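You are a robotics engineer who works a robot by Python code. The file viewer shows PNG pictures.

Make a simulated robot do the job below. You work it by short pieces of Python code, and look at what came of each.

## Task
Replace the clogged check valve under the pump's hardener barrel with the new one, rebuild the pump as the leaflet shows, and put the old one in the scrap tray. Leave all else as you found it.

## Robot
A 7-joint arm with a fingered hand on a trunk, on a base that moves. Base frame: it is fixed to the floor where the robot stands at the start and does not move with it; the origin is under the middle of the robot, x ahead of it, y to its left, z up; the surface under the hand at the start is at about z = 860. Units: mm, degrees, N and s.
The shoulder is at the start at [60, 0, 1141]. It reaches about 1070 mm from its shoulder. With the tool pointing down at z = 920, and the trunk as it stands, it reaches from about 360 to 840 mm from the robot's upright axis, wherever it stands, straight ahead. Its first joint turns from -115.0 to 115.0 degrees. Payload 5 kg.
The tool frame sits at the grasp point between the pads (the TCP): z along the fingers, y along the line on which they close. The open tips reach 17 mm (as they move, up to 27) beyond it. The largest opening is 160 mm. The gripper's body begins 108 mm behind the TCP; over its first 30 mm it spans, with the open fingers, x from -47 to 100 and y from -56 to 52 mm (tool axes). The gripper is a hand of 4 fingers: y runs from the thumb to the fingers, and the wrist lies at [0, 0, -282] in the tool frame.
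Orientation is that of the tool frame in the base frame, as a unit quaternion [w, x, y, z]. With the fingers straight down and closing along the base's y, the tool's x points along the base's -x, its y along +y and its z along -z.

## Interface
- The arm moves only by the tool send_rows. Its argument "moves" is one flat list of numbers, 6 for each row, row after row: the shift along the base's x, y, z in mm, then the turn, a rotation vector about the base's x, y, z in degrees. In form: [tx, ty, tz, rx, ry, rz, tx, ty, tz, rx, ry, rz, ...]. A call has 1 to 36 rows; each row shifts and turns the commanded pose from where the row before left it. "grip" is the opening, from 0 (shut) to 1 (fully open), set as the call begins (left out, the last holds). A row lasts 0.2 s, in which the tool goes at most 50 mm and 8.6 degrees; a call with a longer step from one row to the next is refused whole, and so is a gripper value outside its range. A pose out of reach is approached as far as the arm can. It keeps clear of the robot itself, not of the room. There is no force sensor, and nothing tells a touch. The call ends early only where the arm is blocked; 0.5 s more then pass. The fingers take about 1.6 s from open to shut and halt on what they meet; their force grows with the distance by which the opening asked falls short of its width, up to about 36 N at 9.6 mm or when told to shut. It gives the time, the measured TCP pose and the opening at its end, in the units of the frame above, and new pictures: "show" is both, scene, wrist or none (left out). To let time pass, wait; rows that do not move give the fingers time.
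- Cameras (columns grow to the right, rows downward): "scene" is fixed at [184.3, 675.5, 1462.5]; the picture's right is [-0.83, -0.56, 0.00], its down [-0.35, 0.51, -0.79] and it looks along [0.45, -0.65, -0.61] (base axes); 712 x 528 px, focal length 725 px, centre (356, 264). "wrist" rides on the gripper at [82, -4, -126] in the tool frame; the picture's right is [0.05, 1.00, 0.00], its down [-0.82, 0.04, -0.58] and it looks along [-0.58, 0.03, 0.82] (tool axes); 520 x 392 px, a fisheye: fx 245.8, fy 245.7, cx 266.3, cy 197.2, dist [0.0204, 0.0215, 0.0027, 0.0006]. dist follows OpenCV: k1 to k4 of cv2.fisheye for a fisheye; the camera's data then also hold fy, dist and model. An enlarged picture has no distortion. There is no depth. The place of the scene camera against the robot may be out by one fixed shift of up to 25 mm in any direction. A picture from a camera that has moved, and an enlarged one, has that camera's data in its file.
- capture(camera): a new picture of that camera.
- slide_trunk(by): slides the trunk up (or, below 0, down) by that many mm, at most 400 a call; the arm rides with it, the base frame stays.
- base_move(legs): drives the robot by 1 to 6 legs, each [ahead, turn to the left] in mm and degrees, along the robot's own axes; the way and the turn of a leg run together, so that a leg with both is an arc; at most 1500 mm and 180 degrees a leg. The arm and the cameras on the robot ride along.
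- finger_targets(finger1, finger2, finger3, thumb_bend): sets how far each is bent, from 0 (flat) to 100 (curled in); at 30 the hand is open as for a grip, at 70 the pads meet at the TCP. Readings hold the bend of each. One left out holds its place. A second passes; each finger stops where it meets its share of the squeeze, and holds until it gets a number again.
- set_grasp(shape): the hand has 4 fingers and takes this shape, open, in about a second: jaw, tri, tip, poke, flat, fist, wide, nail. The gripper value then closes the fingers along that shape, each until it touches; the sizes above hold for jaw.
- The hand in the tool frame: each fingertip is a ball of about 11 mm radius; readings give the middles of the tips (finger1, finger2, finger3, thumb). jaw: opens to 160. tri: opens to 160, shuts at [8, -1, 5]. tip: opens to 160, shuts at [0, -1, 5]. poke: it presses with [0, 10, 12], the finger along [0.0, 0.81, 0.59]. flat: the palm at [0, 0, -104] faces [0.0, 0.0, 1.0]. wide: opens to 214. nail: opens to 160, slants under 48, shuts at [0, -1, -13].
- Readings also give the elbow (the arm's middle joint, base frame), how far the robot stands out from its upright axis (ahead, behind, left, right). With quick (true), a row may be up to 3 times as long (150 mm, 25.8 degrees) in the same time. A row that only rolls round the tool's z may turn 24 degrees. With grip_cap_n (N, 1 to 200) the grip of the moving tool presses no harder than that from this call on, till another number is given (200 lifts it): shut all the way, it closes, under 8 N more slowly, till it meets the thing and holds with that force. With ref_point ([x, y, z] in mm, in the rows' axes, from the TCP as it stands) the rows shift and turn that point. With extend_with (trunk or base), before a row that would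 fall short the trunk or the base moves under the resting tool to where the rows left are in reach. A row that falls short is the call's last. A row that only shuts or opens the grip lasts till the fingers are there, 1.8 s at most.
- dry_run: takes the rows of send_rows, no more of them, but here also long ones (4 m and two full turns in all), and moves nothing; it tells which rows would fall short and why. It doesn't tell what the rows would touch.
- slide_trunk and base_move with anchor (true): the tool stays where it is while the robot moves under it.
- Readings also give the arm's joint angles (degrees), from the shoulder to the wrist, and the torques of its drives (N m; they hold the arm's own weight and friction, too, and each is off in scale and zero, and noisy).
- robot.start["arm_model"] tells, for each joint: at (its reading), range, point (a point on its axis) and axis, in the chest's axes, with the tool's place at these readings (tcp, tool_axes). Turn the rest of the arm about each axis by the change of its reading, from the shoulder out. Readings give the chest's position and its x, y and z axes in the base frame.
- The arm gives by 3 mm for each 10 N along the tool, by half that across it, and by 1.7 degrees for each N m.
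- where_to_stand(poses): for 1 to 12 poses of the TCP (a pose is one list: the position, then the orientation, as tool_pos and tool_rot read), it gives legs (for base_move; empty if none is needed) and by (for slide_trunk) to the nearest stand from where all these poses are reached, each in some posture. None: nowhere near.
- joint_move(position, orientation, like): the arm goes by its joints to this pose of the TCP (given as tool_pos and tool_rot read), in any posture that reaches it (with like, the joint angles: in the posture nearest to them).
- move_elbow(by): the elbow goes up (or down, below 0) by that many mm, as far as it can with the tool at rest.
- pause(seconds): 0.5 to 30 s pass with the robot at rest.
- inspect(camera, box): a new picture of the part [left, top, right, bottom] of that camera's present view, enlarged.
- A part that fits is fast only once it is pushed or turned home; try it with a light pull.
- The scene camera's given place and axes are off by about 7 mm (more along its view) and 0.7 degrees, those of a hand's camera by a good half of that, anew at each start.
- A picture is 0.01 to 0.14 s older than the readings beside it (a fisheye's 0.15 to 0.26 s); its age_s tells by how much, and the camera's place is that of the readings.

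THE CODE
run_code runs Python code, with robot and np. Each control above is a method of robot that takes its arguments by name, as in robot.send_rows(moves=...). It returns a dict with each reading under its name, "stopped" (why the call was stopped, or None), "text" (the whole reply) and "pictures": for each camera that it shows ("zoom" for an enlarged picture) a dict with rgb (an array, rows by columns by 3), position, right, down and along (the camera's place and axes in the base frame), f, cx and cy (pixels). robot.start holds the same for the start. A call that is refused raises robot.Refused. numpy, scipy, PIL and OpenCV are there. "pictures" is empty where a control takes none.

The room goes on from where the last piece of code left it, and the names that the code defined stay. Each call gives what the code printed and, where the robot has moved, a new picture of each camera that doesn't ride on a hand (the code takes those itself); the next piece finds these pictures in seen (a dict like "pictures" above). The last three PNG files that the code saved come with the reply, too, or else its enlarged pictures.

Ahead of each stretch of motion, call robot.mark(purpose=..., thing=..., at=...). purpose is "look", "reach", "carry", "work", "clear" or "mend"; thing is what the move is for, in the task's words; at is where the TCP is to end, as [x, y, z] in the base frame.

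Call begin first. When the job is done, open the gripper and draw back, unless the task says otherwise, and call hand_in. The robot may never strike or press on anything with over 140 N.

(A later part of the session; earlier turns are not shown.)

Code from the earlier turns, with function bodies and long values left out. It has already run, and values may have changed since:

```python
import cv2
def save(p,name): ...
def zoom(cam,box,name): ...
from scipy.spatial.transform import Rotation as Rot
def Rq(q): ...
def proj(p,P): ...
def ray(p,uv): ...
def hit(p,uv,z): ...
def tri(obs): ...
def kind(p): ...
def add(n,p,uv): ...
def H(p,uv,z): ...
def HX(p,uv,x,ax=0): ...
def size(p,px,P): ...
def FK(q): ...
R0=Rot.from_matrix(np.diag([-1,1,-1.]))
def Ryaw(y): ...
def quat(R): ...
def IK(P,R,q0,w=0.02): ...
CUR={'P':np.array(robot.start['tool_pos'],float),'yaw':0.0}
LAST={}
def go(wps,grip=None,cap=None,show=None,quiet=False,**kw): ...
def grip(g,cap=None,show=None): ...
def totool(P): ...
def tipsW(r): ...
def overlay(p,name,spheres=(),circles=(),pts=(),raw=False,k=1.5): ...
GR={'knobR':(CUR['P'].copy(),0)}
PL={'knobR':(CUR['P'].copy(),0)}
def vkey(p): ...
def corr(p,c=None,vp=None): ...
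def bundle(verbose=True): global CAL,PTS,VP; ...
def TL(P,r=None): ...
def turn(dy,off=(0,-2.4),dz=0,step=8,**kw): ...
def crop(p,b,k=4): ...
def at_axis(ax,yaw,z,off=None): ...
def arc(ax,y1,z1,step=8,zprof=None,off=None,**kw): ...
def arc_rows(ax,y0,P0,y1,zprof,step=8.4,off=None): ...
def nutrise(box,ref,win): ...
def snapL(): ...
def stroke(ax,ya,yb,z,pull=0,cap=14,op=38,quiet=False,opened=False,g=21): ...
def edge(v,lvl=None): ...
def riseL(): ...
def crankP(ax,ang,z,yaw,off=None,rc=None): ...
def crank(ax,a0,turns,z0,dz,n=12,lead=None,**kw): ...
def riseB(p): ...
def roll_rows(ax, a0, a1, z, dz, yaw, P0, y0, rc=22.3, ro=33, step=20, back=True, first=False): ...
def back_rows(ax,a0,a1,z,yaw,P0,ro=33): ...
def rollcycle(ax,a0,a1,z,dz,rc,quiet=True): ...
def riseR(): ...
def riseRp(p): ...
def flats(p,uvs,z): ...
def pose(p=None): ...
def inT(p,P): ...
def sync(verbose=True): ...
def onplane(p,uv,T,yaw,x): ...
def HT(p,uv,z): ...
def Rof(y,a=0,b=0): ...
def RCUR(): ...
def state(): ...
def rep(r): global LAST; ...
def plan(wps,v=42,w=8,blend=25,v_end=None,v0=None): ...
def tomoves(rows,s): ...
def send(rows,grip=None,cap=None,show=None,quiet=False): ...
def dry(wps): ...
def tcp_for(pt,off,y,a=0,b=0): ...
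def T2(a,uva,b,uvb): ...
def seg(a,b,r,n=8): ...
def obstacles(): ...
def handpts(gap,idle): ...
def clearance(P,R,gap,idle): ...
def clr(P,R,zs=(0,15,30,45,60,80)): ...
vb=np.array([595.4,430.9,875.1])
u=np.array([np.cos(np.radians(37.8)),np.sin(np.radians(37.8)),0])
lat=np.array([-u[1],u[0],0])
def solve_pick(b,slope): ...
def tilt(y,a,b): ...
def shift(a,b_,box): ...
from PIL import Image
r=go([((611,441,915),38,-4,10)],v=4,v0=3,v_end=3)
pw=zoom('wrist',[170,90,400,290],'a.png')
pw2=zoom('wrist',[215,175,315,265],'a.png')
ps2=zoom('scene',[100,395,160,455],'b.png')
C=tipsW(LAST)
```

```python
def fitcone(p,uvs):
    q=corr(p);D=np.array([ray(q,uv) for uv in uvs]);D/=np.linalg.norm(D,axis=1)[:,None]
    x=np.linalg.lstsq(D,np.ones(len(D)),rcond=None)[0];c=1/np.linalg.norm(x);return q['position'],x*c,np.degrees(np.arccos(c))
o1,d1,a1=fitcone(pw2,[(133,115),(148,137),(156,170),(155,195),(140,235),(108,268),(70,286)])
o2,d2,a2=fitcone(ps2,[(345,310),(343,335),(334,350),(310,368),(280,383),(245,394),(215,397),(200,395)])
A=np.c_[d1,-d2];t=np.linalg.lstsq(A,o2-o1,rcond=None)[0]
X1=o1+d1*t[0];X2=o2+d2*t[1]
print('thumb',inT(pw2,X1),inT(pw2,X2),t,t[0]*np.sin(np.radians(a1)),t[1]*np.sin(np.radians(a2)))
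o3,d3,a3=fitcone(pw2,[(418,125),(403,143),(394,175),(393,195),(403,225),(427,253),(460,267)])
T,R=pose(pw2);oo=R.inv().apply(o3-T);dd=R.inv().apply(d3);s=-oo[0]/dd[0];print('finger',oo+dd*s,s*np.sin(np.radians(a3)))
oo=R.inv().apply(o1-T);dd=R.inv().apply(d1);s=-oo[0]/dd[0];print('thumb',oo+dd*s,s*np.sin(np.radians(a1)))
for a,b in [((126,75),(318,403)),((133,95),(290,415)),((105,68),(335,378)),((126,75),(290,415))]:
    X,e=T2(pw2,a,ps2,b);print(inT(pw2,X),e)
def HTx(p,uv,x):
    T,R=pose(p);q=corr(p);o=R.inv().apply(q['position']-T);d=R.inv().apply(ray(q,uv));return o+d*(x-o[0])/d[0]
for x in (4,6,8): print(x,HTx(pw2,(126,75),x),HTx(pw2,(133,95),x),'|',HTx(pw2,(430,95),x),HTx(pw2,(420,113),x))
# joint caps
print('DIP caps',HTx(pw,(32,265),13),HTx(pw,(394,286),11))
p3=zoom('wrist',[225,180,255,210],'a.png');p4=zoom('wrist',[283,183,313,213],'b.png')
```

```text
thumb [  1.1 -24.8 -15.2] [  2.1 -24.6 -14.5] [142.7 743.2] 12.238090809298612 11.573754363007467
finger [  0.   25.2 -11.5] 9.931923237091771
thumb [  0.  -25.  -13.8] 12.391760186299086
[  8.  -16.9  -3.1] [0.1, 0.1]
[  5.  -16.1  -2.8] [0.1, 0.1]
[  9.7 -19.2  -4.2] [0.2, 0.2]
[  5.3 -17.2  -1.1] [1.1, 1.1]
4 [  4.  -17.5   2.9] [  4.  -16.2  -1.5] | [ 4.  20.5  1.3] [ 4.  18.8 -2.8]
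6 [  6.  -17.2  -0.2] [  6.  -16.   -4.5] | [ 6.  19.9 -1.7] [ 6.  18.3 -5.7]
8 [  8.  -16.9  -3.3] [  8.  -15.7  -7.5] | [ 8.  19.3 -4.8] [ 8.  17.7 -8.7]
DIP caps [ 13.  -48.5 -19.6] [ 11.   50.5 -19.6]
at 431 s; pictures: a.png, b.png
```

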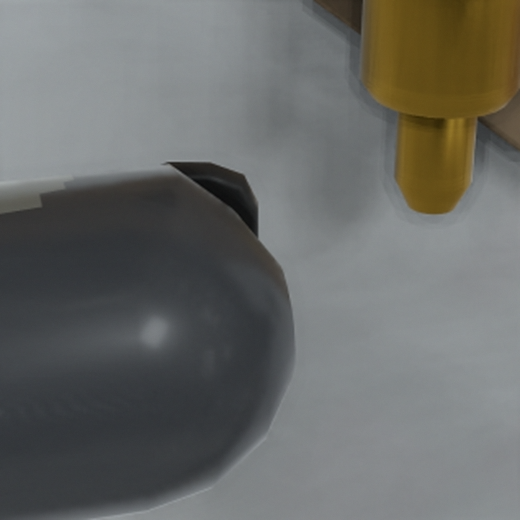

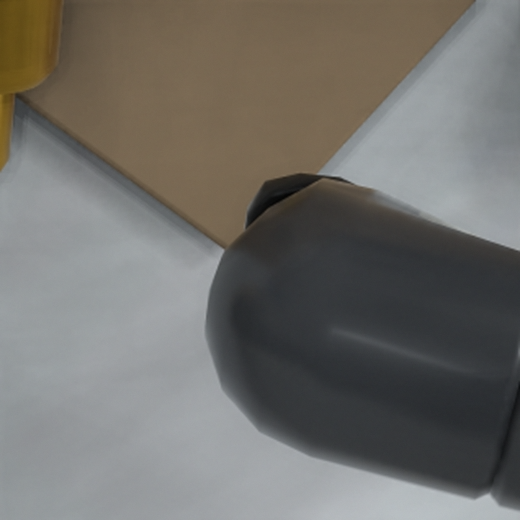

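```python
pv=zoom('wrist',[232,132,312,212],'a.png')
sv2=zoom('scene',[105,455,185,525],'b.png')
print(vb,u,lat)
```

```text
[595.4 430.9 875.1] [0.8 0.6 0. ] [-0.6  0.8  0. ]
at 431 s; pictures: a.png, b.png
```

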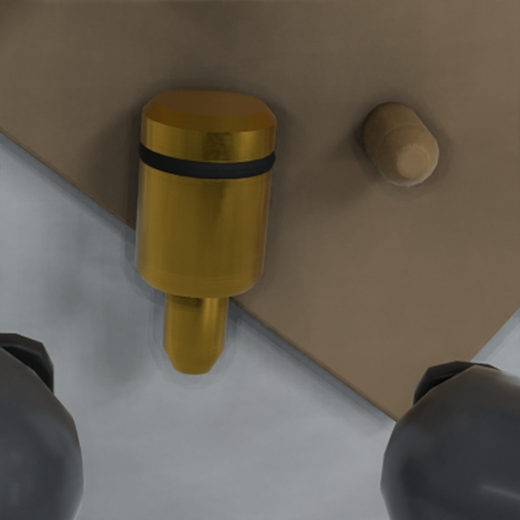

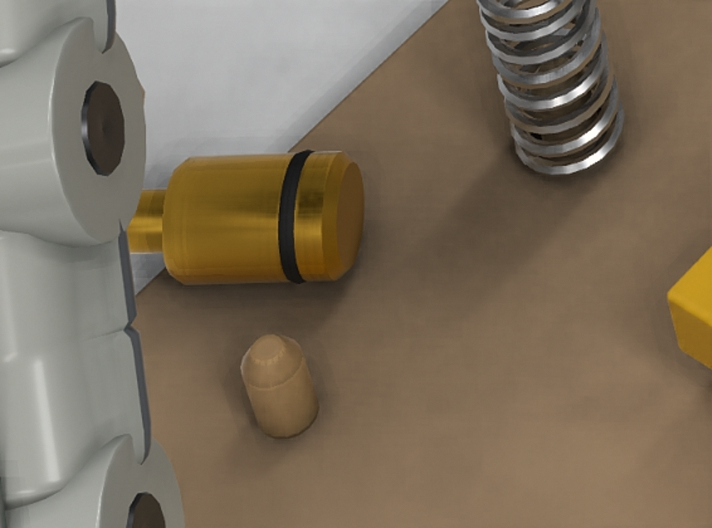

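```python
np.set_printoptions(precision=2,suppress=True)
print('mat edge',[H(pv,uv,866.8) for uv in [(0,128),(130,230),(240,305),(395,421)]])
print('mat edge scene',[H(sv2,uv,866.8) for uv in [(440,8),(290,148),(137,294)]])
L1,L2=H(pv,(141,115),875.1),H(pv,(135,262),875.1);R1,R2=H(pv,(277,120),875.1),H(pv,(263,268),875.1)
print(L1,L2,R1,R2,np.linalg.norm(L1-R1),np.linalg.norm(L2-R2))
m1=(L1+R1)/2;m2=(L2+R2)/2;tipv=H(pv,(192,362),875.1);print(m1,m2,tipv)
d=tipv-m1;print(np.degrees(np.arctan2(d[1],d[0])))
print('base',T2(pv,(210,104),sv2,(348,213)),'peg',T2(pv,(413,160),sv2,(268,347)),H(pv,(392,128),866.8))
u_=d/np.linalg.norm(d);print([(p-m1)@u_ for p in (m2,tipv,H(pv,(210,104),875.1))])
print(np.degrees(np.arctan2((m2-m1)[1],(m2-m1)[0])))
```

```text
mat edge [array([614.03, 414.47, 866.8 ]), array([614.23, 435.04, 866.8 ]), array([613.21, 452.65, 866.8 ]), array([612.79, 480.36, 866.8 ])]
mat edge scene [array([615.09, 396.89, 866.8 ]), array([614.7 , 423.79, 866.8 ]), array([613.94, 450.25, 866.8 ])]
[600.46 425.19 875.1 ] [615.03 436.12 875.1 ] [590.75 438.03 875.1 ] [605.77 448.94 875.1 ] 16.096828513585333 15.815557682675566
[595.6  431.61 875.1 ] [610.4  442.53 875.1 ] [620.91 450.17 875.1 ]
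36.26014653651649
base (array([594.1 , 430.29, 876.46]), [0.1, 0.1]) peg (array([583.45, 451.64, 882.15]), [0.1, 0.1]) [583.37 452.12 866.8 ]
[np.float64(18.39175566982361), np.float64(31.379977040740787), np.float64(-1.6073864030783689)]
36.42611625534383
at 431 s; pictures: none, as the robot has not moved
```

```python
vb=np.array([594.2,430.5,875.1]);hd=36.3
u=np.array([np.cos(np.radians(hd)),np.sin(np.radians(hd)),0]);lat=np.array([-u[1],u[0],0])
NOFF=np.array([0,1.3,-12.7])
def nailP(s,z,a=-2,b=4,l=0,y=None): 
    p=vb+u*s+lat*l;p[2]=z;return tcp_for(p,NOFF,hd if y is None else y,a,b)
P=nailP(18.8,884.5);print(P)
robot.mark(purpose='reach',thing='new check valve',at=nailP(18.8,878).tolist())
r=go([(P,hd,-2,4)],grip=23,v=14,v0=8,v_end=4)
pv=zoom('wrist',[215,150,325,260],'a.png')
sv2=zoom('scene',[85,445,185,528],'b.png')
print(tipsW(r))
```

```text
[609.14 440.41 871.79]
t 432.9 stop None pos [607.7, 441.2, 872.7] err [-1.44  0.79  0.91] rot err [-0.09, 0.02, -0.08] gap 22.3
   tips [[30.3, 124.8, -15.2], [-0.3, 22.2, -12.4], [-30.1, 125.1, -14.9], [-0.4, -23.5, -14.4]] q [-13.2, 74.0, 60.9, 56.8, -84.7, 94.5, -93.3] tau [-0.75, -30.29, 9.6, -7.91, 0.59, 0.53, -0.24]
[[511.04 524.38 894.21]
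 [595.83 459.49 885.79]
 [559.45 560.21 889.63]
 [622.96 422.66 886.24]]
at 433 s; pictures: scene, a.png, b.png
```

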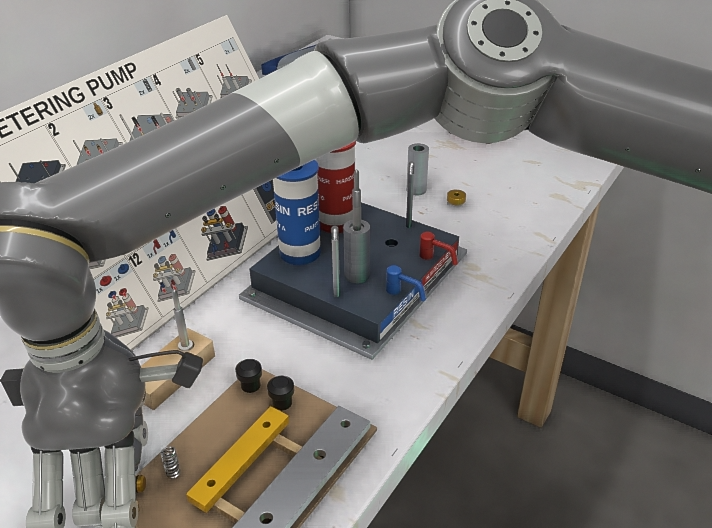

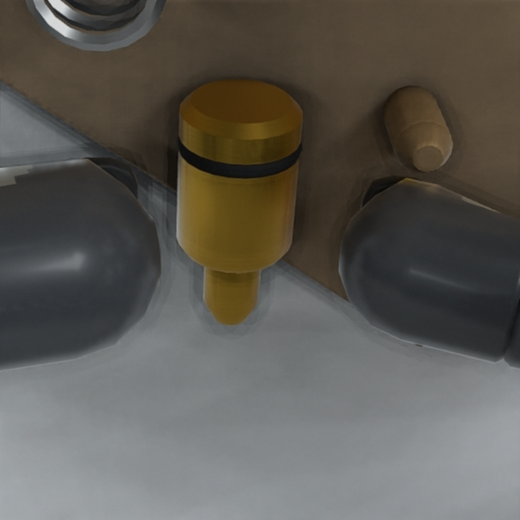

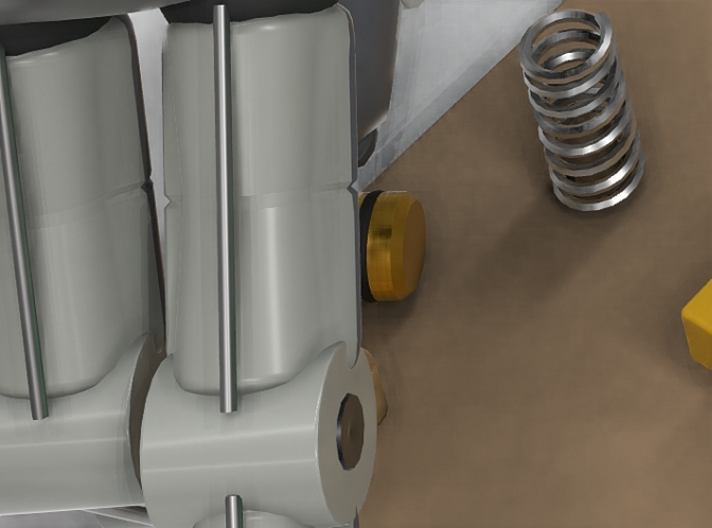

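```python
def ballT(p,uvs,x=0):
    o,d,a=fitcone(p,uvs);T,R=pose(p);oo=R.inv().apply(o-T);dd=R.inv().apply(d);s=(x-oo[0])/dd[0];return oo+dd*s,s*np.sin(np.radians(a))
print(ballT(pv,[(120,183),(150,218),(161,255),(158,285),(140,320),(105,345)]),ballT(pv,[(385,190),(355,215),(340,250),(343,285),(365,320),(400,340)]))
L1,L2=H(pv,(179,118),875.1),H(pv,(176,232),875.1);R1,R2=H(pv,(303,122),875.1),H(pv,(294,235),875.1)
print(np.linalg.norm(L1-R1),np.linalg.norm(L2-R2))
m1=(L1+R1)/2;m2=(L2+R2)/2
print(m1,m2,inT(pv,m1),inT(pv,m2),'peg',inT(pv,H(pv,(428,157),882)))
print(pose(pv)[0],CUR)
```

```text
(array([  0. , -21.7, -14.1]), np.float64(11.725752509202259)) (array([  0.  ,  23.53, -11.48]), np.float64(10.418345113395644))
16.14419542467207 16.31665346203427
[598.17 432.57 875.1 ] [612.18 442.92 875.1 ] [13.92 -0.46 -0.89] [-3.45 -0.37 -2.17] peg [13.34 23.2  -7.01]
[609.01 441.14 873.21] {'P': array([609.14, 440.41, 871.79]), 'yaw': np.float64(36.3), 'a': np.float64(-2.0), 'b': np.float64(4.0)}
at 433 s; pictures: none, as the robot has not moved
```

```python
P1=CUR['P']-lat*1.7+u*0.7
r=go([(P1+[0,0,-2.5],),(P1+[0,0,-8.6],)],v=4,v0=3,v_end=1.5,blend=1)
pa=zoom('wrist',[215,150,325,260],'a.png')
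r=grip(0,cap=5)
pb=zoom('wrist',[215,150,325,260],'b.png')
```

```text
t 433.9 stop None pos [609.8, 438.3, 865.5] err [-0.91 -1.16  2.31] rot err [-0.09, 0.02, -0.08] gap 22.6
   tips [[30.3, 124.8, -15.2], [-0.3, 22.2, -12.4], [-30.1, 125.1, -14.9], [-0.4, -23.5, -14.4]] q [-13.0, 74.6, 60.6, 56.8, -84.6, 93.7, -93.2] tau [-0.48, -29.83, 9.56, -6.35, 0.46, 0.41, -0.27]
t 434.6 stop None pos [609.4, 438.5, 865.5] err [-1.31 -0.96  2.31] rot err [-0.09, 0.02, -0.08] gap 13.6
   tips [[30.3, 124.8, -15.2], [0.6, 15.6, -11.7], [-30.1, 125.1, -14.9], [-0.6, -19.2, -14.1]] q [-13.0, 74.6, 60.6, 56.8, -84.6, 93.7, -93.2] tau [-0.58, -30.27, 8.8, -7.07, 0.39, 0.56, -0.29]
at 435 s; pictures: scene, a.png, b.png
```

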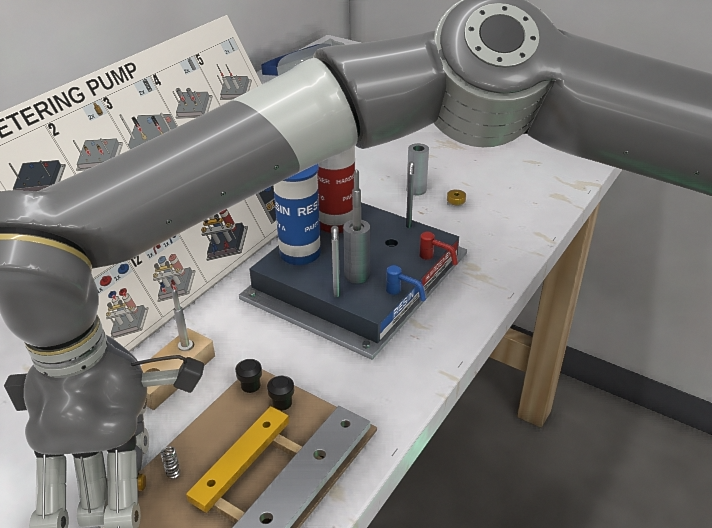

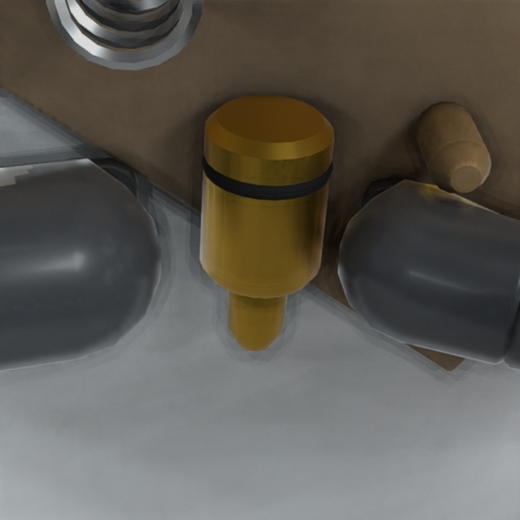

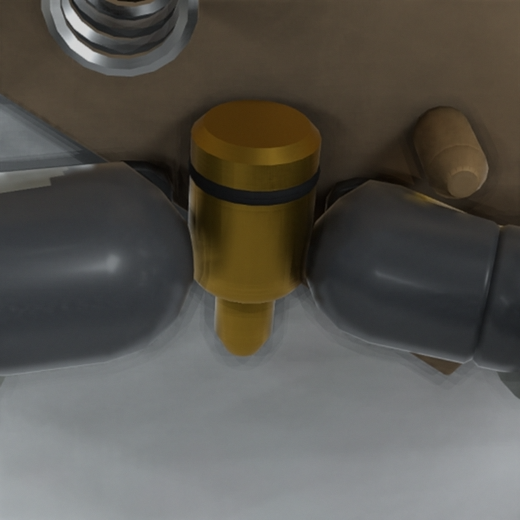

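```python
robot.mark(purpose='carry',thing='new check valve',at=(CUR['P']+[0,0,4]).tolist())
def track(pA,pB,box):
    x0,y0,x1,y1=box
    A=cv2.cvtColor(pA['rgb'].astype(np.uint8),cv2.COLOR_RGB2GRAY).astype(np.float32);B=cv2.cvtColor(pB['rgb'].astype(np.uint8),cv2.COLOR_RGB2GRAY).astype(np.float32)
    res=cv2.matchTemplate(B,A[y0:y1,x0:x1],cv2.TM_CCOEFF_NORMED);_,m,_,l=cv2.minMaxLoc(res);x,y=l
    def sub(a,b,c): return 0.5*(a-c)/(a-2*b+c)
    try: return round(x+sub(*res[y,x-1:x+2])-x0,2),round(y+sub(*res[y-1:y+2,x])-y0,2),round(m,3)
    except Exception: return x-x0,y-y0,m
r=go([(CUR['P']+[0,0,4.5]+u*1.5,)],v=3,v0=2,v_end=2)
pc=zoom('wrist',[215,150,325,260],'a.png');print(track(pb,pc,(195,110,315,215)))
r=robot.pause(seconds=1.0);rep(r)
pd=zoom('wrist',[215,150,325,260],'b.png');print(track(pb,pd,(195,110,315,215)))
sv3=zoom('scene',[85,445,185,528],'c.png')
```

```text
t 435.7 stop None pos [611.9, 441.8, 866.7] err [-0.02  1.45 -0.99] rot err [0.05, -0.06, 0.02] gap 11.9
   tips [[30.3, 103.8, -0.6], [0.6, 15.6, -11.7], [-29.9, 103.8, 0.3], [-0.6, -19.2, -14.1]] q [-13.4, 74.5, 60.5, 56.0, -84.5, 94.2, -93.9] tau [0.72, -31.22, 10.42, -7.04, 0.27, 0.41, -0.3]
(np.float32(-6.15), np.float32(-2.83), 0.968)
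t 436.7 stop None pos [611.9, 441.7, 866.8] err [-0.02  1.35 -0.89] rot err [0.35, 0.16, 0.01] gap 11.9
   tips [[30.7, 99.5, 2.2], [0.6, 15.6, -11.7], [-29.3, 102.0, 0.0], [-0.6, -19.2, -14.1]] q [-13.3, 74.5, 60.6, 56.1, -84.4, 94.1, -93.9] tau [0.28, -31.03, 9.76, -7.74, 0.09, 0.4, -0.2]
(np.float32(-6.44), np.float32(-2.79), 0.968)
at 437 s; pictures: scene, a.png, b.png, c.png
```

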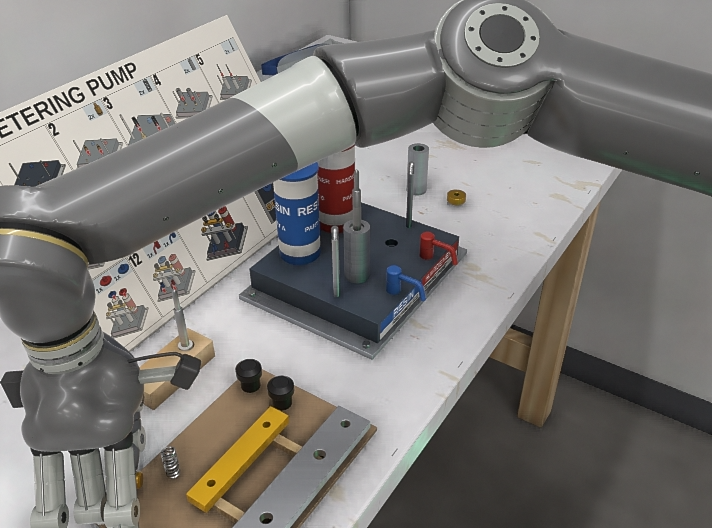

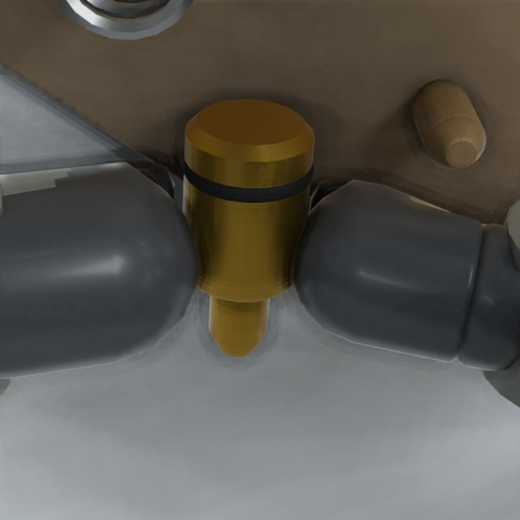

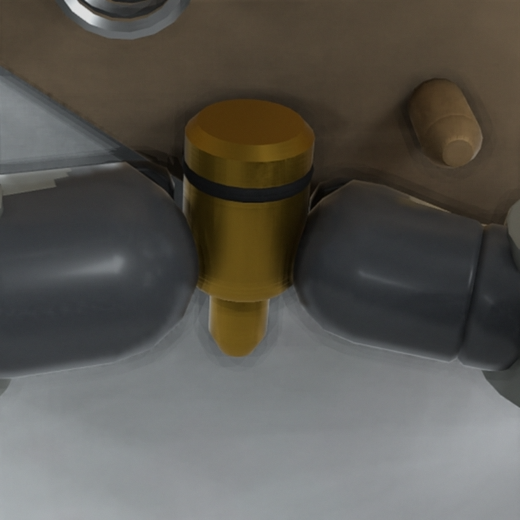

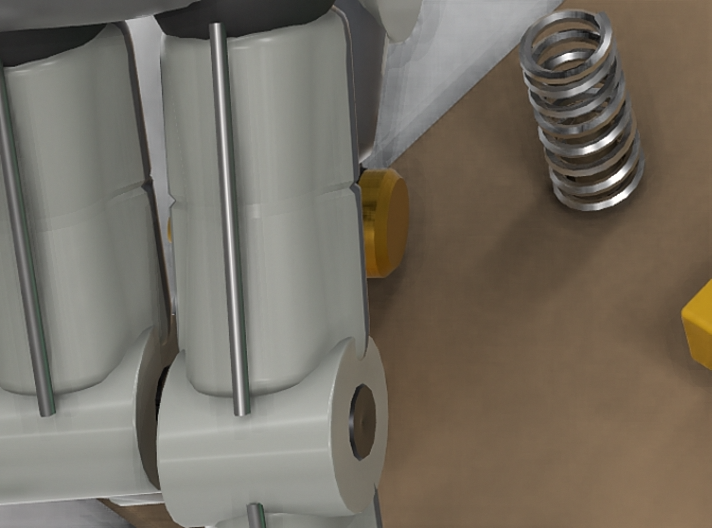

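```python
L1,L2=H(pb,(191,140),875.1),H(pb,(193,255),875.1);R1,R2=H(pb,(322,142),875.1),H(pb,(310,257),875.1)
print(np.linalg.norm(L1-R1),np.linalg.norm(L2-R2))
m1=inT(pb,(L1+R1)/2);m2=inT(pb,(L2+R2)/2);bc=inT(pb,H(pb,(256,124),875.1));print(m1,m2,bc)
VB_T=bc+[0.2,-0.7,0.3]; VAX_T=-np.array([np.cos(np.radians(4)),0,np.sin(np.radians(4))])
def euler(R):
    M=(R0.inv()*Rot.identity())
    # R = Rz(y) R0 Ry(b) Rx(a)
    from scipy.optimize import least_squares
    f=lambda v:(Rof(*v)*R.inv()).as_rotvec()
    return least_squares(f,[10,-10,-75]).x
Rf=Rot.from_euler('x',3,degrees=True)*Rof(0,0,-81)
e=euler(Rf);print(e,Rof(*e).apply(VAX_T))
Pf=tcp_for([467,421.5,885.8+0.8],VB_T,*e);print(Pf)
pts={'f1':[30,100,2],'f1dip':[42,108,-22],'f1pip':[43,95,-60],'cam':[100,-4,-108],'cam2':[100,-4,-140],'thumbdip':[14,-44,-19],'f2dip':[12,42,-19],'palm':[50,40,-104]}
for k,v in pts.items(): print(k,Pf+Rof(*e).apply(v))
wps=[(CUR['P']+[0,0,55],35,-2,2),((545,430,960),27,-10,-30),((Pf[0]+8,Pf[1],955),e[0],e[1],-70),(Pf+[0,0,25],*e),(Pf+[0,0,5],*e)]
rows=plan(wps,v=22,w=6,blend=25,v_end=5,v0=6);print(len(rows))
s=state()
for a_ in rows:
    s=s+a_;R_=Rof(*s[3:]);print(s.round(0),{k:(s[:3]+R_.apply(pts[k])).round(0).tolist() for k in ('f1','cam')})
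mv,_=tomoves(rows,state());print(robot.dry_run(moves=mv)['text'])
```

```text
16.030417014104838 15.23931990149148
[16.39  1.26 -9.96] [ -0.35   1.63 -11.18] [18.7   1.04 -9.8 ]
[-18.29 -18.52 -80.52] [ 0.09 -0.05  0.99]
[479.34 420.27 903.74]
f1 [476.62 521.7  879.07]
f1dip [451.04 530.11 871.4 ]
f1pip [413.35 516.87 875.67]
cam [357.02 420.56 821.76]
cam2 [325.42 420.29 826.76]
thumbdip [458.38 376.89 890.59]
f2dip [458.69 462.67 897.07]
palm [368.79 461.94 872.76]
24
[612. 440. 873.  36.  -2.   4.] {'f1': [529.0, 503.0, 877.0], 'cam': [542.0, 379.0, 988.0]}
[612. 440. 883.  36.  -2.   3.] {'f1': [529.0, 504.0, 887.0], 'cam': [541.0, 379.0, 997.0]}
[612. 440. 900.  36.  -2.   3.] {'f1': [529.0, 504.0, 903.0], 'cam': [539.0, 379.0, 1012.0]}
[606. 439. 920.  34.  -3.  -1.] {'f1': [525.0, 505.0, 922.0], 'cam': [528.0, 375.0, 1027.0]}
[595. 438. 932.  33.  -4.  -6.] {'f1': [515.0, 505.0, 933.0], 'cam': [509.0, 368.0, 1028.0]}
[584. 436. 938.  32.  -5. -11.] {'f1': [505.0, 505.0, 940.0], 'cam': [490.0, 361.0, 1024.0]}
[572. 434. 945.  30.  -7. -17.] {'f1': [495.0, 504.0, 945.0], 'cam': [471.0, 356.0, 1018.0]}
[561. 433. 951.  29.  -8. -22.] {'f1': [485.0, 504.0, 950.0], 'cam': [454.0, 352.0, 1011.0]}
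[552. 431. 954.  26.  -9. -27.] {'f1': [479.0, 506.0, 953.0], 'cam': [438.0, 352.0, 1003.0]}
[544. 430. 956.  23. -10. -32.] {'f1': [475.0, 508.0, 954.0], 'cam': [423.0, 354.0, 993.0]}
[537. 429. 958.  19. -11. -36.] {'f1': [472.0, 510.0, 954.0], 'cam': [410.0, 359.0, 984.0]}
[531. 428. 958.  15. -12. -40.] {'f1': [471.0, 513.0, 953.0], 'cam': [398.0, 365.0, 973.0]}
[525. 427. 958.  11. -13. -44.] {'f1': [471.0, 516.0, 952.0], 'cam': [388.0, 372.0, 963.0]}
[519. 426. 958.   7. -14. -48.] {'f1': [472.0, 518.0, 950.0], 'cam': [379.0, 379.0, 953.0]}
[514. 425. 957.   2. -15. -52.] {'f1': [473.0, 520.0, 948.0], 'cam': [372.0, 388.0, 943.0]}
[508. 424. 957.  -2. -15. -56.] {'f1': [474.0, 522.0, 946.0], 'cam': [366.0, 396.0, 933.0]}
[503. 423. 956.  -6. -16. -59.] {'f1': [476.0, 523.0, 944.0], 'cam': [361.0, 404.0, 923.0]}
[497. 422. 956. -10. -17. -63.] {'f1': [477.0, 523.0, 941.0], 'cam': [357.0, 412.0, 912.0]}
[492. 421. 953. -14. -18. -67.] {'f1': [479.0, 523.0, 937.0], 'cam': [354.0, 418.0, 900.0]}
[486. 420. 948. -18. -18. -72.] {'f1': [479.0, 523.0, 929.0], 'cam': [354.0, 423.0, 884.0]}
[481. 420. 935. -18. -19. -78.] {'f1': [478.0, 522.0, 912.0], 'cam': [356.0, 422.0, 859.0]}
[479. 420. 922. -18. -19. -80.] {'f1': [477.0, 522.0, 897.0], 'cam': [357.0, 421.0, 840.0]}
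[479. 420. 914. -18. -19. -81.] {'f1': [477.0, 522.0, 889.0], 'cam': [357.0, 421.0, 832.0]}
[479. 420. 909. -18. -19. -81.] {'f1': [477.0, 522.0, 884.0], 'cam': [357.0, 421.0, 827.0]}
every row is in reach
fingertips at the last pose, as now bent (base frame): [[476.0, 522.0, 884.0], [467.0, 436.0, 911.0], [484.0, 520.0, 943.0], [465.0, 401.0, 909.0]]
at 437 s; pictures: scene
```

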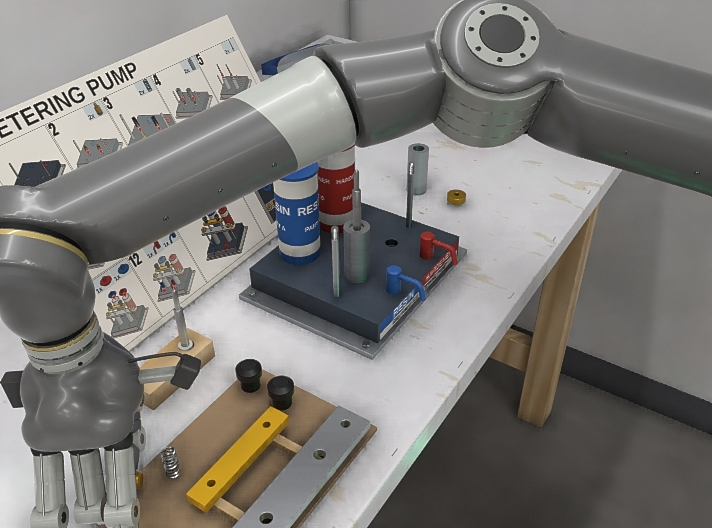

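```python
print(PL);print(GR)
p=robot.start['pictures']
print(p.keys())
Image.fromarray(p['scene']['rgb']).resize((1068,792),Image.LANCZOS).save('a.png')
w=robot.capture(camera='wrist')['pictures']['wrist']
Image.fromarray(w['rgb']).resize((1040,784),Image.LANCZOS).save('w.png')
```

```text
{'knobR': (array([600. , 270. , 891.6]), 0), 'knobL': (array([555. , 270. , 891.3]), 0), 'yoke': (array([531. , 357.7, 887.3]), 91.3, array([531.8, 358.5, 890.1])), 'plate': (array([468. , 358.5, 885.8]), 91.3), 'piston': array([691.63, 275.64, 936.97,  55.  ,  -3.6 ,   0.  ]), 'barrel': array([ 660. , -200. ,  928.2,   55. ,   -2. ,    0. ]), 'spring': array([585.6 , 400.24, 899.94,  55.  ,  -3.6 ,   0.  ])}
{'knobR': (array([ 590.8,   -7.5, 1065. ]), 0), 'knobL': (array([ 588.7,   78.5, 1065.4]), 0), 'yoke': (array([ 588.2,   32.7, 1039.2]), 91.3), 'nutL': (array([ 585.3,  122.3, 1005.3]), 76, 4.4), 'nutR': (array([ 588.2,  -56. , 1002.8]), 67, 4.4), 'plate': (array([585.9,  33.3, 985.6]), 91.3), 'piston': (array([ 589. ,  -10.3, 1022. ]), 55), 'barrel': array([588.3, -11.7, 969. ,  55. ,  -2. ,   0. ]), 'spring': array([589.07, -10.11, 944.97,  55.  ,  -3.6 ,   0.  ]), 'old': array([590.32, -11.86, 923.54,  65.  ,  -3.6 ,  -9.  ])}
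dict_keys(['scene', 'wrist'])
at 437 s; pictures: a.png, w.png
```

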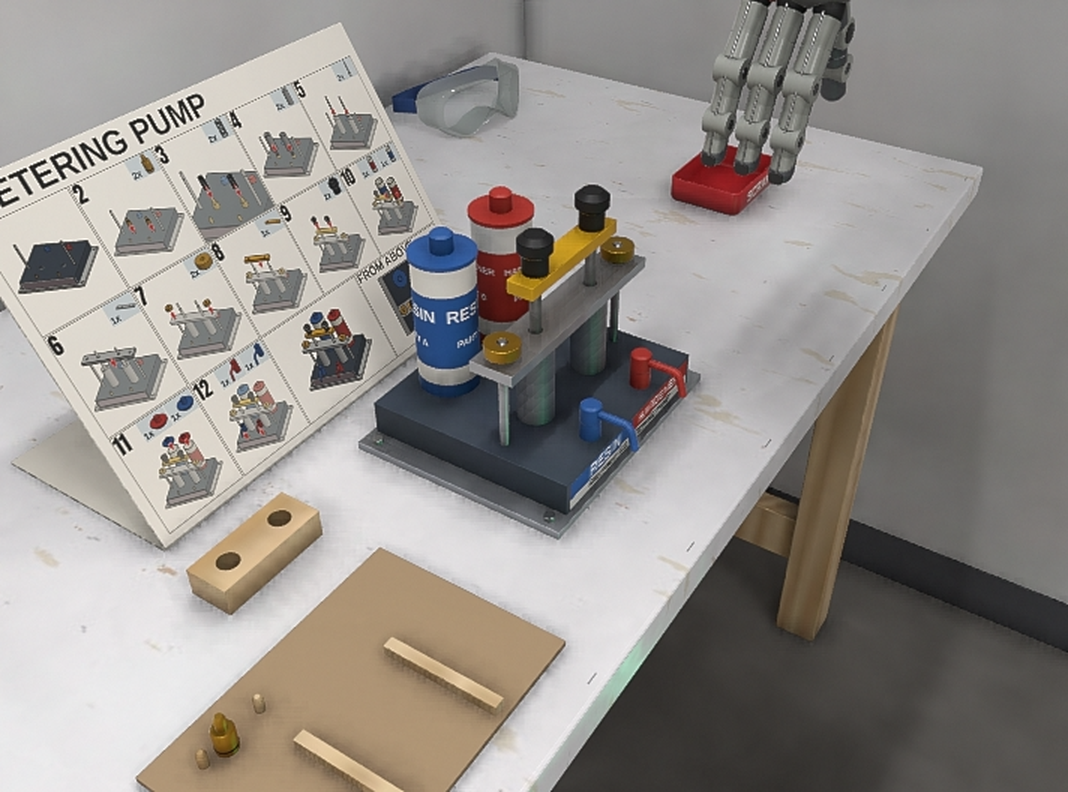

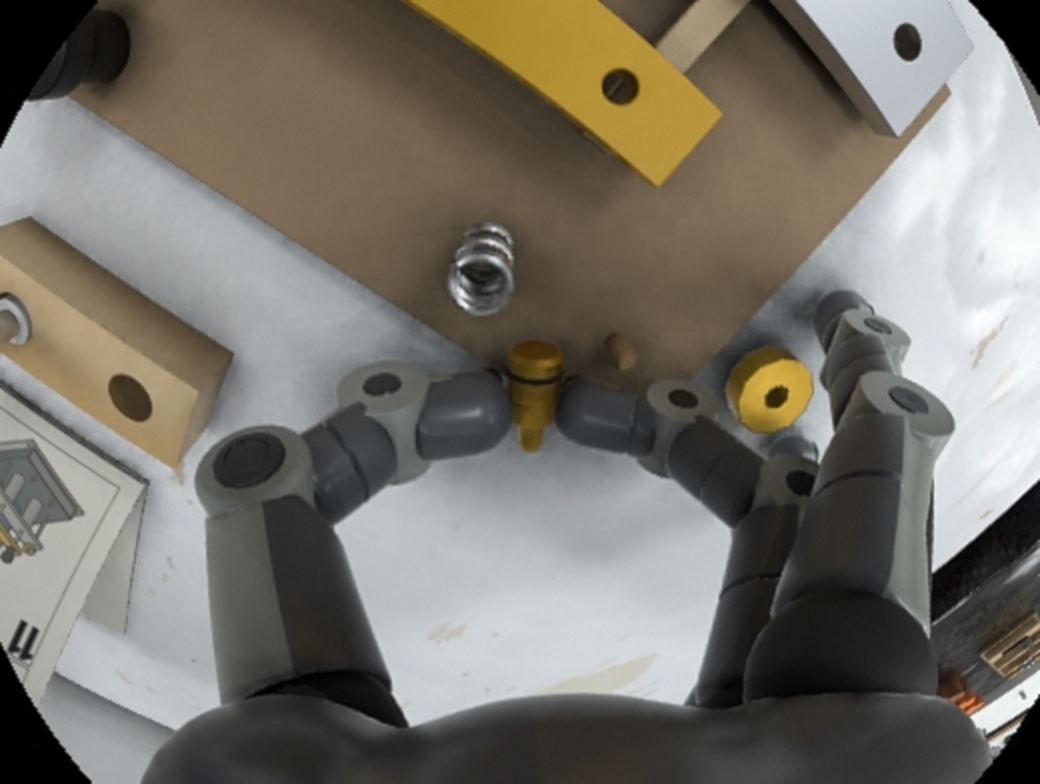

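```python
Rf=Rot.from_euler('x',2,degrees=True)*Rof(0,0,-81)
e=euler(Rf);print(e,Rof(*e).apply(VAX_T))
Pf=tcp_for([467,422,885.8+0.6],VB_T,*e);print(Pf)
robot.mark(purpose='mend',thing='new check valve',at=Pf.tolist())
wps=[(CUR['P']+[0,0,55],35,-2,2),((545,430,955),24,-8,-30),((Pf[0]+8,Pf[1],950),e[0],e[1],-70),(Pf+[0,0,25],*e),(Pf+[0,0,8],*e)]
r=go(wps,v=20,w=6,blend=25,v_end=5,v0=6)
pe=zoom('wrist',[215,150,325,260],'a.png');print(track(pd,pe,(195,110,315,215)))
pf=zoom('wrist',[120,60,420,330],'b.png')
sv3=zoom('scene',[190,430,330,528],'c.png')
```

```text
[-12.43 -12.58 -80.78] [ 0.09 -0.03  1.  ]
[479.34 421.06 903.55]
t 441.8 stop None pos [477.9, 422.9, 911.2] err [-1.44  1.84 -0.35] rot err [-0.21, 0.01, 0.02] gap 11.9
   tips [[30.7, 99.5, 2.2], [-0.2, 14.4, -12.0], [-30.7, 99.1, 1.7], [-0.6, -19.2, -14.1]] q [-54.4, 56.1, 18.6, 116.1, -151.4, 110.9, 41.0] tau [0.04, -25.21, 3.14, -6.09, -0.34, 1.46, -0.16]
(205, 42, 0.5856890678405762)
at 442 s; pictures: scene, a.png, b.png, c.png
```

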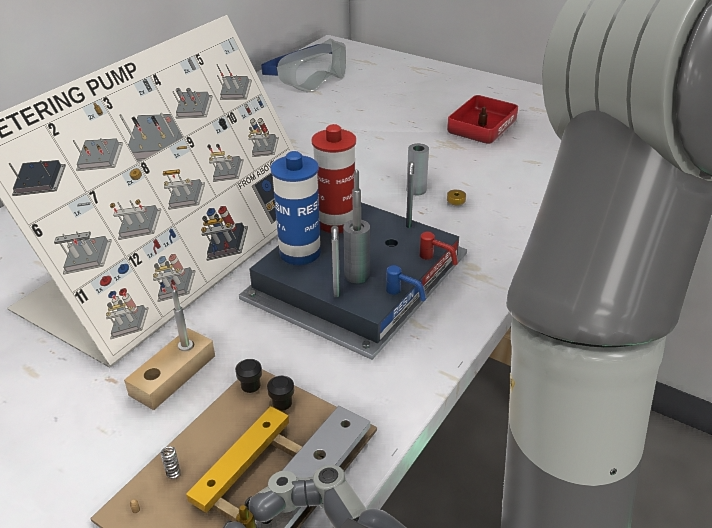

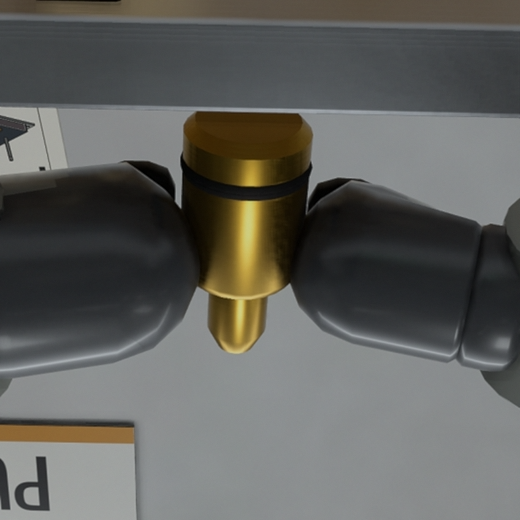

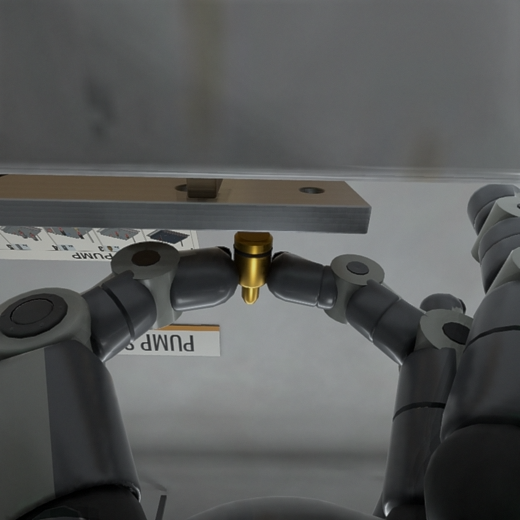

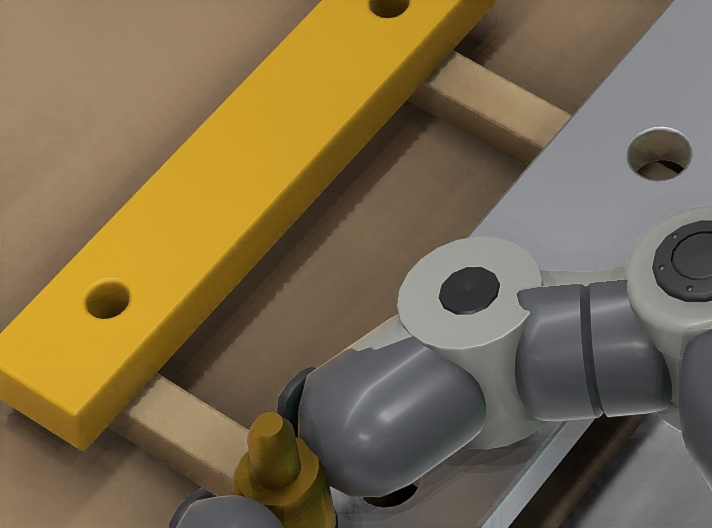

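```python
X,err=T2(pe,(234,346),sv3,(267,426));print(X,err,inT(pe,X), 'expected',VB_T+33*VAX_T)
T,R=pose(pe);print('base',T+R.apply(VB_T))
print('plate front edge',[HX(pf,uv,x) for uv,x in [((250,231),449.5),((250,204),449.5),((368,233),449.5)]])
print('plate edges',H(sv3,(660,10),885.8),H(sv3,(480,228),885.8),H(sv3,(500,505),885.8),H(sv3,(659,152),885.8))
```

```text
[468.9  421.29 929.5 ] [0.3, 0.3] [-15.3   -0.25 -12.26] expected [-14.02   0.34 -11.8 ]
base [466.19 422.9  895.34]
plate front edge [array([449.5 , 420.96, 887.62]), array([449.5 , 420.76, 877.98]), array([449.5 , 462.36, 887.61])]
plate edges [490.35 284.56 885.8 ] [487.2  346.09 885.8 ] [447.1  390.13 885.8 ] [469.58 312.75 885.8 ]
at 442 s; pictures: none, as the robot has not moved
```

```python
r=go([(CUR['P']+[0,0,-9.2],)],v=4,v0=4,v_end=1.5)
pg=zoom('wrist',[215,150,325,260],'a.png');print(track(pe,pg,(195,140,315,215)))
robot.mark(purpose='clear',thing='new check valve',at=CUR['P'].tolist())
r=grip(30)
ph=zoom('wrist',[215,150,325,260],'b.png')
sv3=zoom('scene',[190,430,330,528],'c.png')
```

```text
t 442.9 stop None pos [479.0, 421.3, 903.2] err [-0.34  0.24  0.85] rot err [-0.13, 0.17, -0.06] gap 11.9
   tips [[30.7, 99.5, 2.2], [-0.2, 14.4, -12.0], [-30.7, 99.1, 1.7], [-0.6, -19.2, -14.1]] q [-59.0, 56.5, 13.4, 115.4, -147.1, 106.2, 45.7] tau [-0.01, -23.77, 2.94, -4.78, -0.06, 1.46, -0.22]
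(np.float32(-2.87), np.float32(46.83), 0.623)
t 444.3 stop None pos [479.1, 421.2, 902.7] err [-0.24  0.14  0.35] rot err [-0.21, 0.17, 0.02] gap 30.2
   tips [[30.2, 123.6, -15.3], [-0.8, 25.1, -12.0], [-29.8, 120.4, -12.3], [0.6, -28.2, -14.5]] q [-59.0, 56.6, 13.5, 115.4, -147.1, 106.2, 45.7] tau [-0.35, -25.47, 2.14, -5.89, -0.14, 1.64, -0.2]
at 444 s; pictures: scene, a.png, b.png, c.png
```

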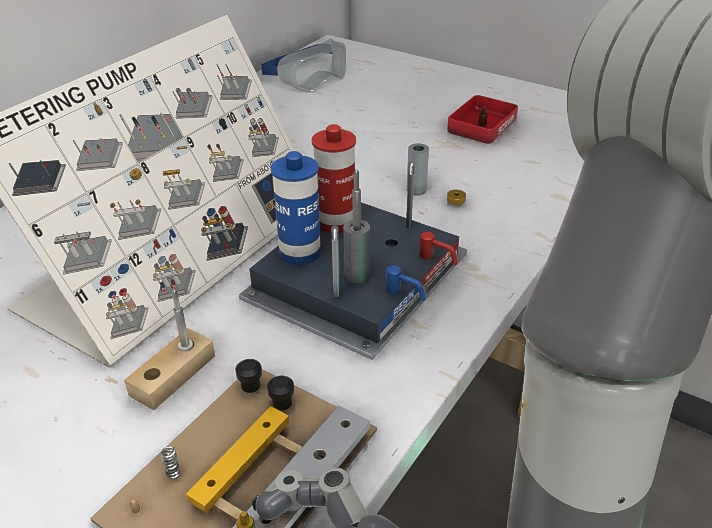

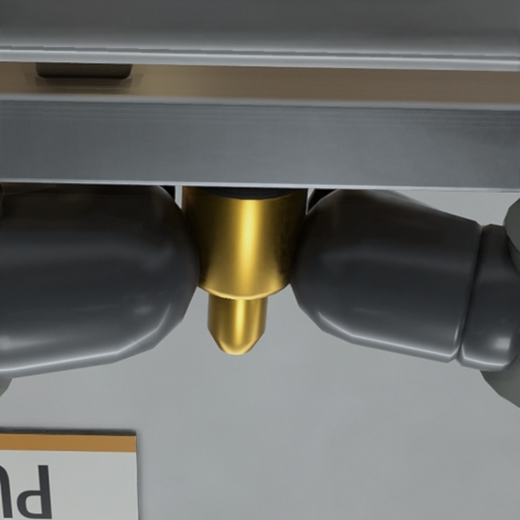

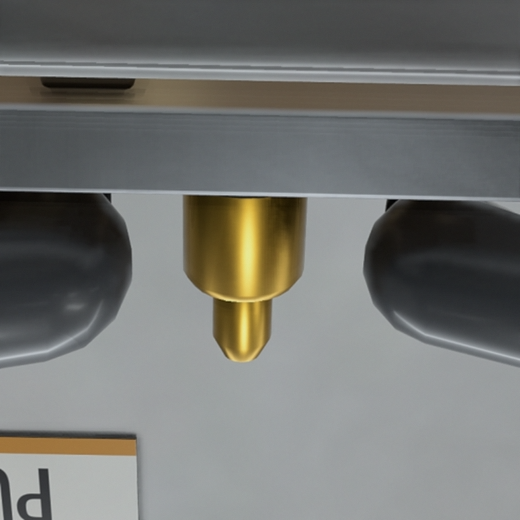

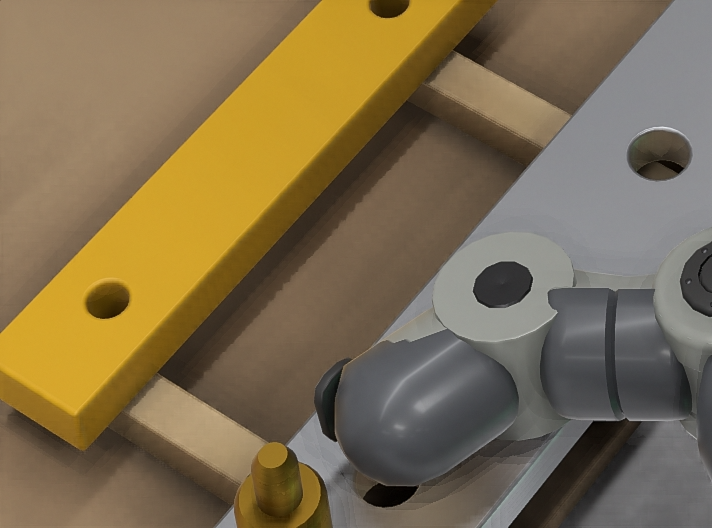

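```python
X,err=T2(ph,(241,354),sv3,(274,453));print(X,err,H(sv3,(274,453),919.3))
NV=X.copy()
Pg=np.array([NV[0]+1.3,NV[1]-1.4,919.6])
wps=[(CUR['P']+[0,0,42],),((474,421,968),10,-8,-45),((Pg[0],Pg[1],968),65,-3.6,-9)]
rows=plan(wps,v=25,w=8,blend=15,v0=7)
mv,_=tomoves(rows,state());print(len(rows),robot.dry_run(moves=mv)['text'])
s=state()
for a_ in rows:
    s=s+a_;R_=Rof(*s[3:]);print(s.round(0),{k:(s[:3]+R_.apply(pts[k])).round(0).tolist() for k in ('thumbdip','cam')})
```

```text
[469.78 420.19 919.4 ] [0.5, 0.5] [469.83 419.63 919.3 ]
18 every row is in reach
fingertips at the last pose, as now bent (base frame): [[345.0, 440.0, 986.0], [448.0, 427.0, 981.0], [372.0, 494.0, 992.0], [496.0, 405.0, 980.0]]
[479. 421. 909. -12. -13. -81.] {'thumbdip': [458.0, 377.0, 897.0], 'cam': [357.0, 420.0, 827.0]}
[479. 421. 921. -12. -13. -81.] {'thumbdip': [458.0, 377.0, 909.0], 'cam': [357.0, 420.0, 839.0]}
[479. 421. 940. -11. -12. -79.] {'thumbdip': [458.0, 377.0, 928.0], 'cam': [354.0, 418.0, 862.0]}
[478. 421. 949.  -7. -11. -72.] {'thumbdip': [459.0, 376.0, 938.0], 'cam': [345.0, 412.0, 885.0]}
[477. 421. 954.  -3. -11. -66.] {'thumbdip': [459.0, 375.0, 946.0], 'cam': [339.0, 404.0, 907.0]}
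[476. 421. 959.   1. -10. -59.] {'thumbdip': [460.0, 374.0, 953.0], 'cam': [334.0, 396.0, 928.0]}
[475. 421. 963.   5.  -9. -52.] {'thumbdip': [462.0, 373.0, 959.0], 'cam': [333.0, 387.0, 949.0]}
[474. 421. 967.  10.  -8. -46.] {'thumbdip': [464.0, 372.0, 966.0], 'cam': [334.0, 377.0, 969.0]}
[474. 421. 968.  16.  -8. -41.] {'thumbdip': [468.0, 371.0, 968.0], 'cam': [339.0, 362.0, 982.0]}
[473. 420. 968.  23.  -7. -37.] {'thumbdip': [473.0, 371.0, 970.0], 'cam': [347.0, 349.0, 993.0]}
[473. 420. 968.  29.  -6. -32.] {'thumbdip': [479.0, 371.0, 972.0], 'cam': [357.0, 337.0, 1005.0]}
[473. 420. 968.  36.  -6. -28.] {'thumbdip': [484.0, 372.0, 974.0], 'cam': [369.0, 326.0, 1016.0]}
[472. 420. 968.  43.  -5. -24.] {'thumbdip': [489.0, 373.0, 976.0], 'cam': [383.0, 318.0, 1026.0]}
[472. 419. 968.  49.  -5. -19.] {'thumbdip': [494.0, 376.0, 978.0], 'cam': [397.0, 313.0, 1036.0]}
[472. 419. 968.  56.  -4. -15.] {'thumbdip': [499.0, 379.0, 979.0], 'cam': [412.0, 309.0, 1046.0]}
[471. 419. 968.  61.  -4. -12.] {'thumbdip': [502.0, 382.0, 981.0], 'cam': [422.0, 309.0, 1053.0]}
[471. 419. 968.  63.  -4. -10.] {'thumbdip': [504.0, 384.0, 981.0], 'cam': [428.0, 309.0, 1056.0]}
[471. 419. 968.  65.  -4.  -9.] {'thumbdip': [505.0, 385.0, 982.0], 'cam': [432.0, 309.0, 1059.0]}
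at 444 s; pictures: scene
```

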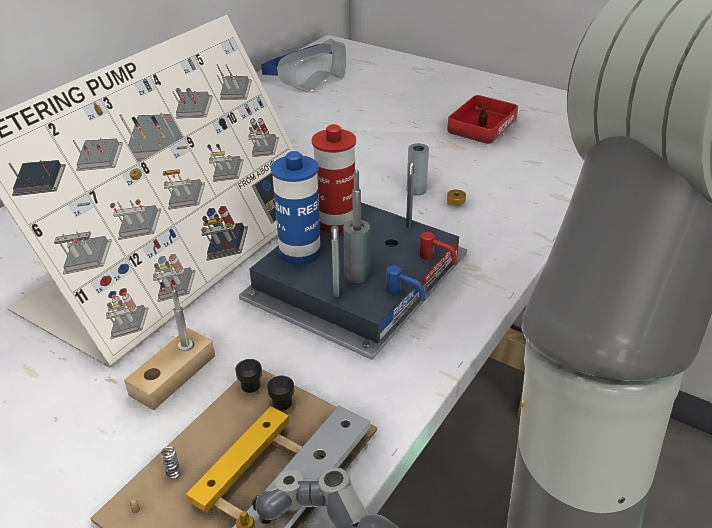

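```python
robot.mark(purpose='reach',thing='new check valve',at=Pg.tolist())
r=send(rows)
r=robot.set_grasp(shape='tip');rep(r)
r=go([(Pg+[0,0,20],)],grip=22,cap=200,v=4.2,v0=4,v_end=3)
pa=zoom('wrist',[205,120,335,270],'a.png')
sv3=zoom('scene',[190,430,330,528],'c.png')
```

```text
t 448.5 stop None pos [469.8, 420.8, 968.5] err [-1.28  2.01  0.5 ] rot err [-0.14, 0.09, 0.06] gap 30.3
   tips [[30.2, 123.6, -15.3], [-0.8, 25.1, -12.0], [-29.8, 125.3, -14.5], [0.6, -28.2, -14.5]] q [1.1, 45.2, 61.4, 99.9, -59.0, 62.8, -98.2] tau [-0.51, -21.44, 9.07, -9.87, 0.31, 0.16, -0.29]
t 449.4 stop None pos [470.0, 420.4, 968.7] err [-1.08  1.61  0.7 ] rot err [-0.23, 0.04, -0.1] gap 159.6
   tips [[30.2, 123.6, -15.3], [-0.4, 90.3, 6.6], [-29.8, 125.3, -14.5], [-0.8, -89.8, 5.9]] q [1.1, 45.2, 61.4, 99.9, -59.0, 62.7, -98.1] tau [-0.22, -21.64, 9.43, -10.04, 0.33, 0.09, -0.23]
t 451.5 stop None pos [470.5, 418.6, 939.6] err [-0.58 -0.19  0.  ] rot err [-0.26, -0.11, -0.21] gap 41.6
   tips [[30.2, 123.6, -15.3], [0.3, 23.1, 5.6], [-29.8, 125.3, -14.5], [0.0, -41.8, 3.6]] q [0.5, 47.6, 60.2, 100.9, -61.4, 60.2, -95.4] tau [-0.57, -21.69, 9.84, -8.85, 0.16, 0.03, -0.27]
at 452 s; pictures: scene, a.png, c.png
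```

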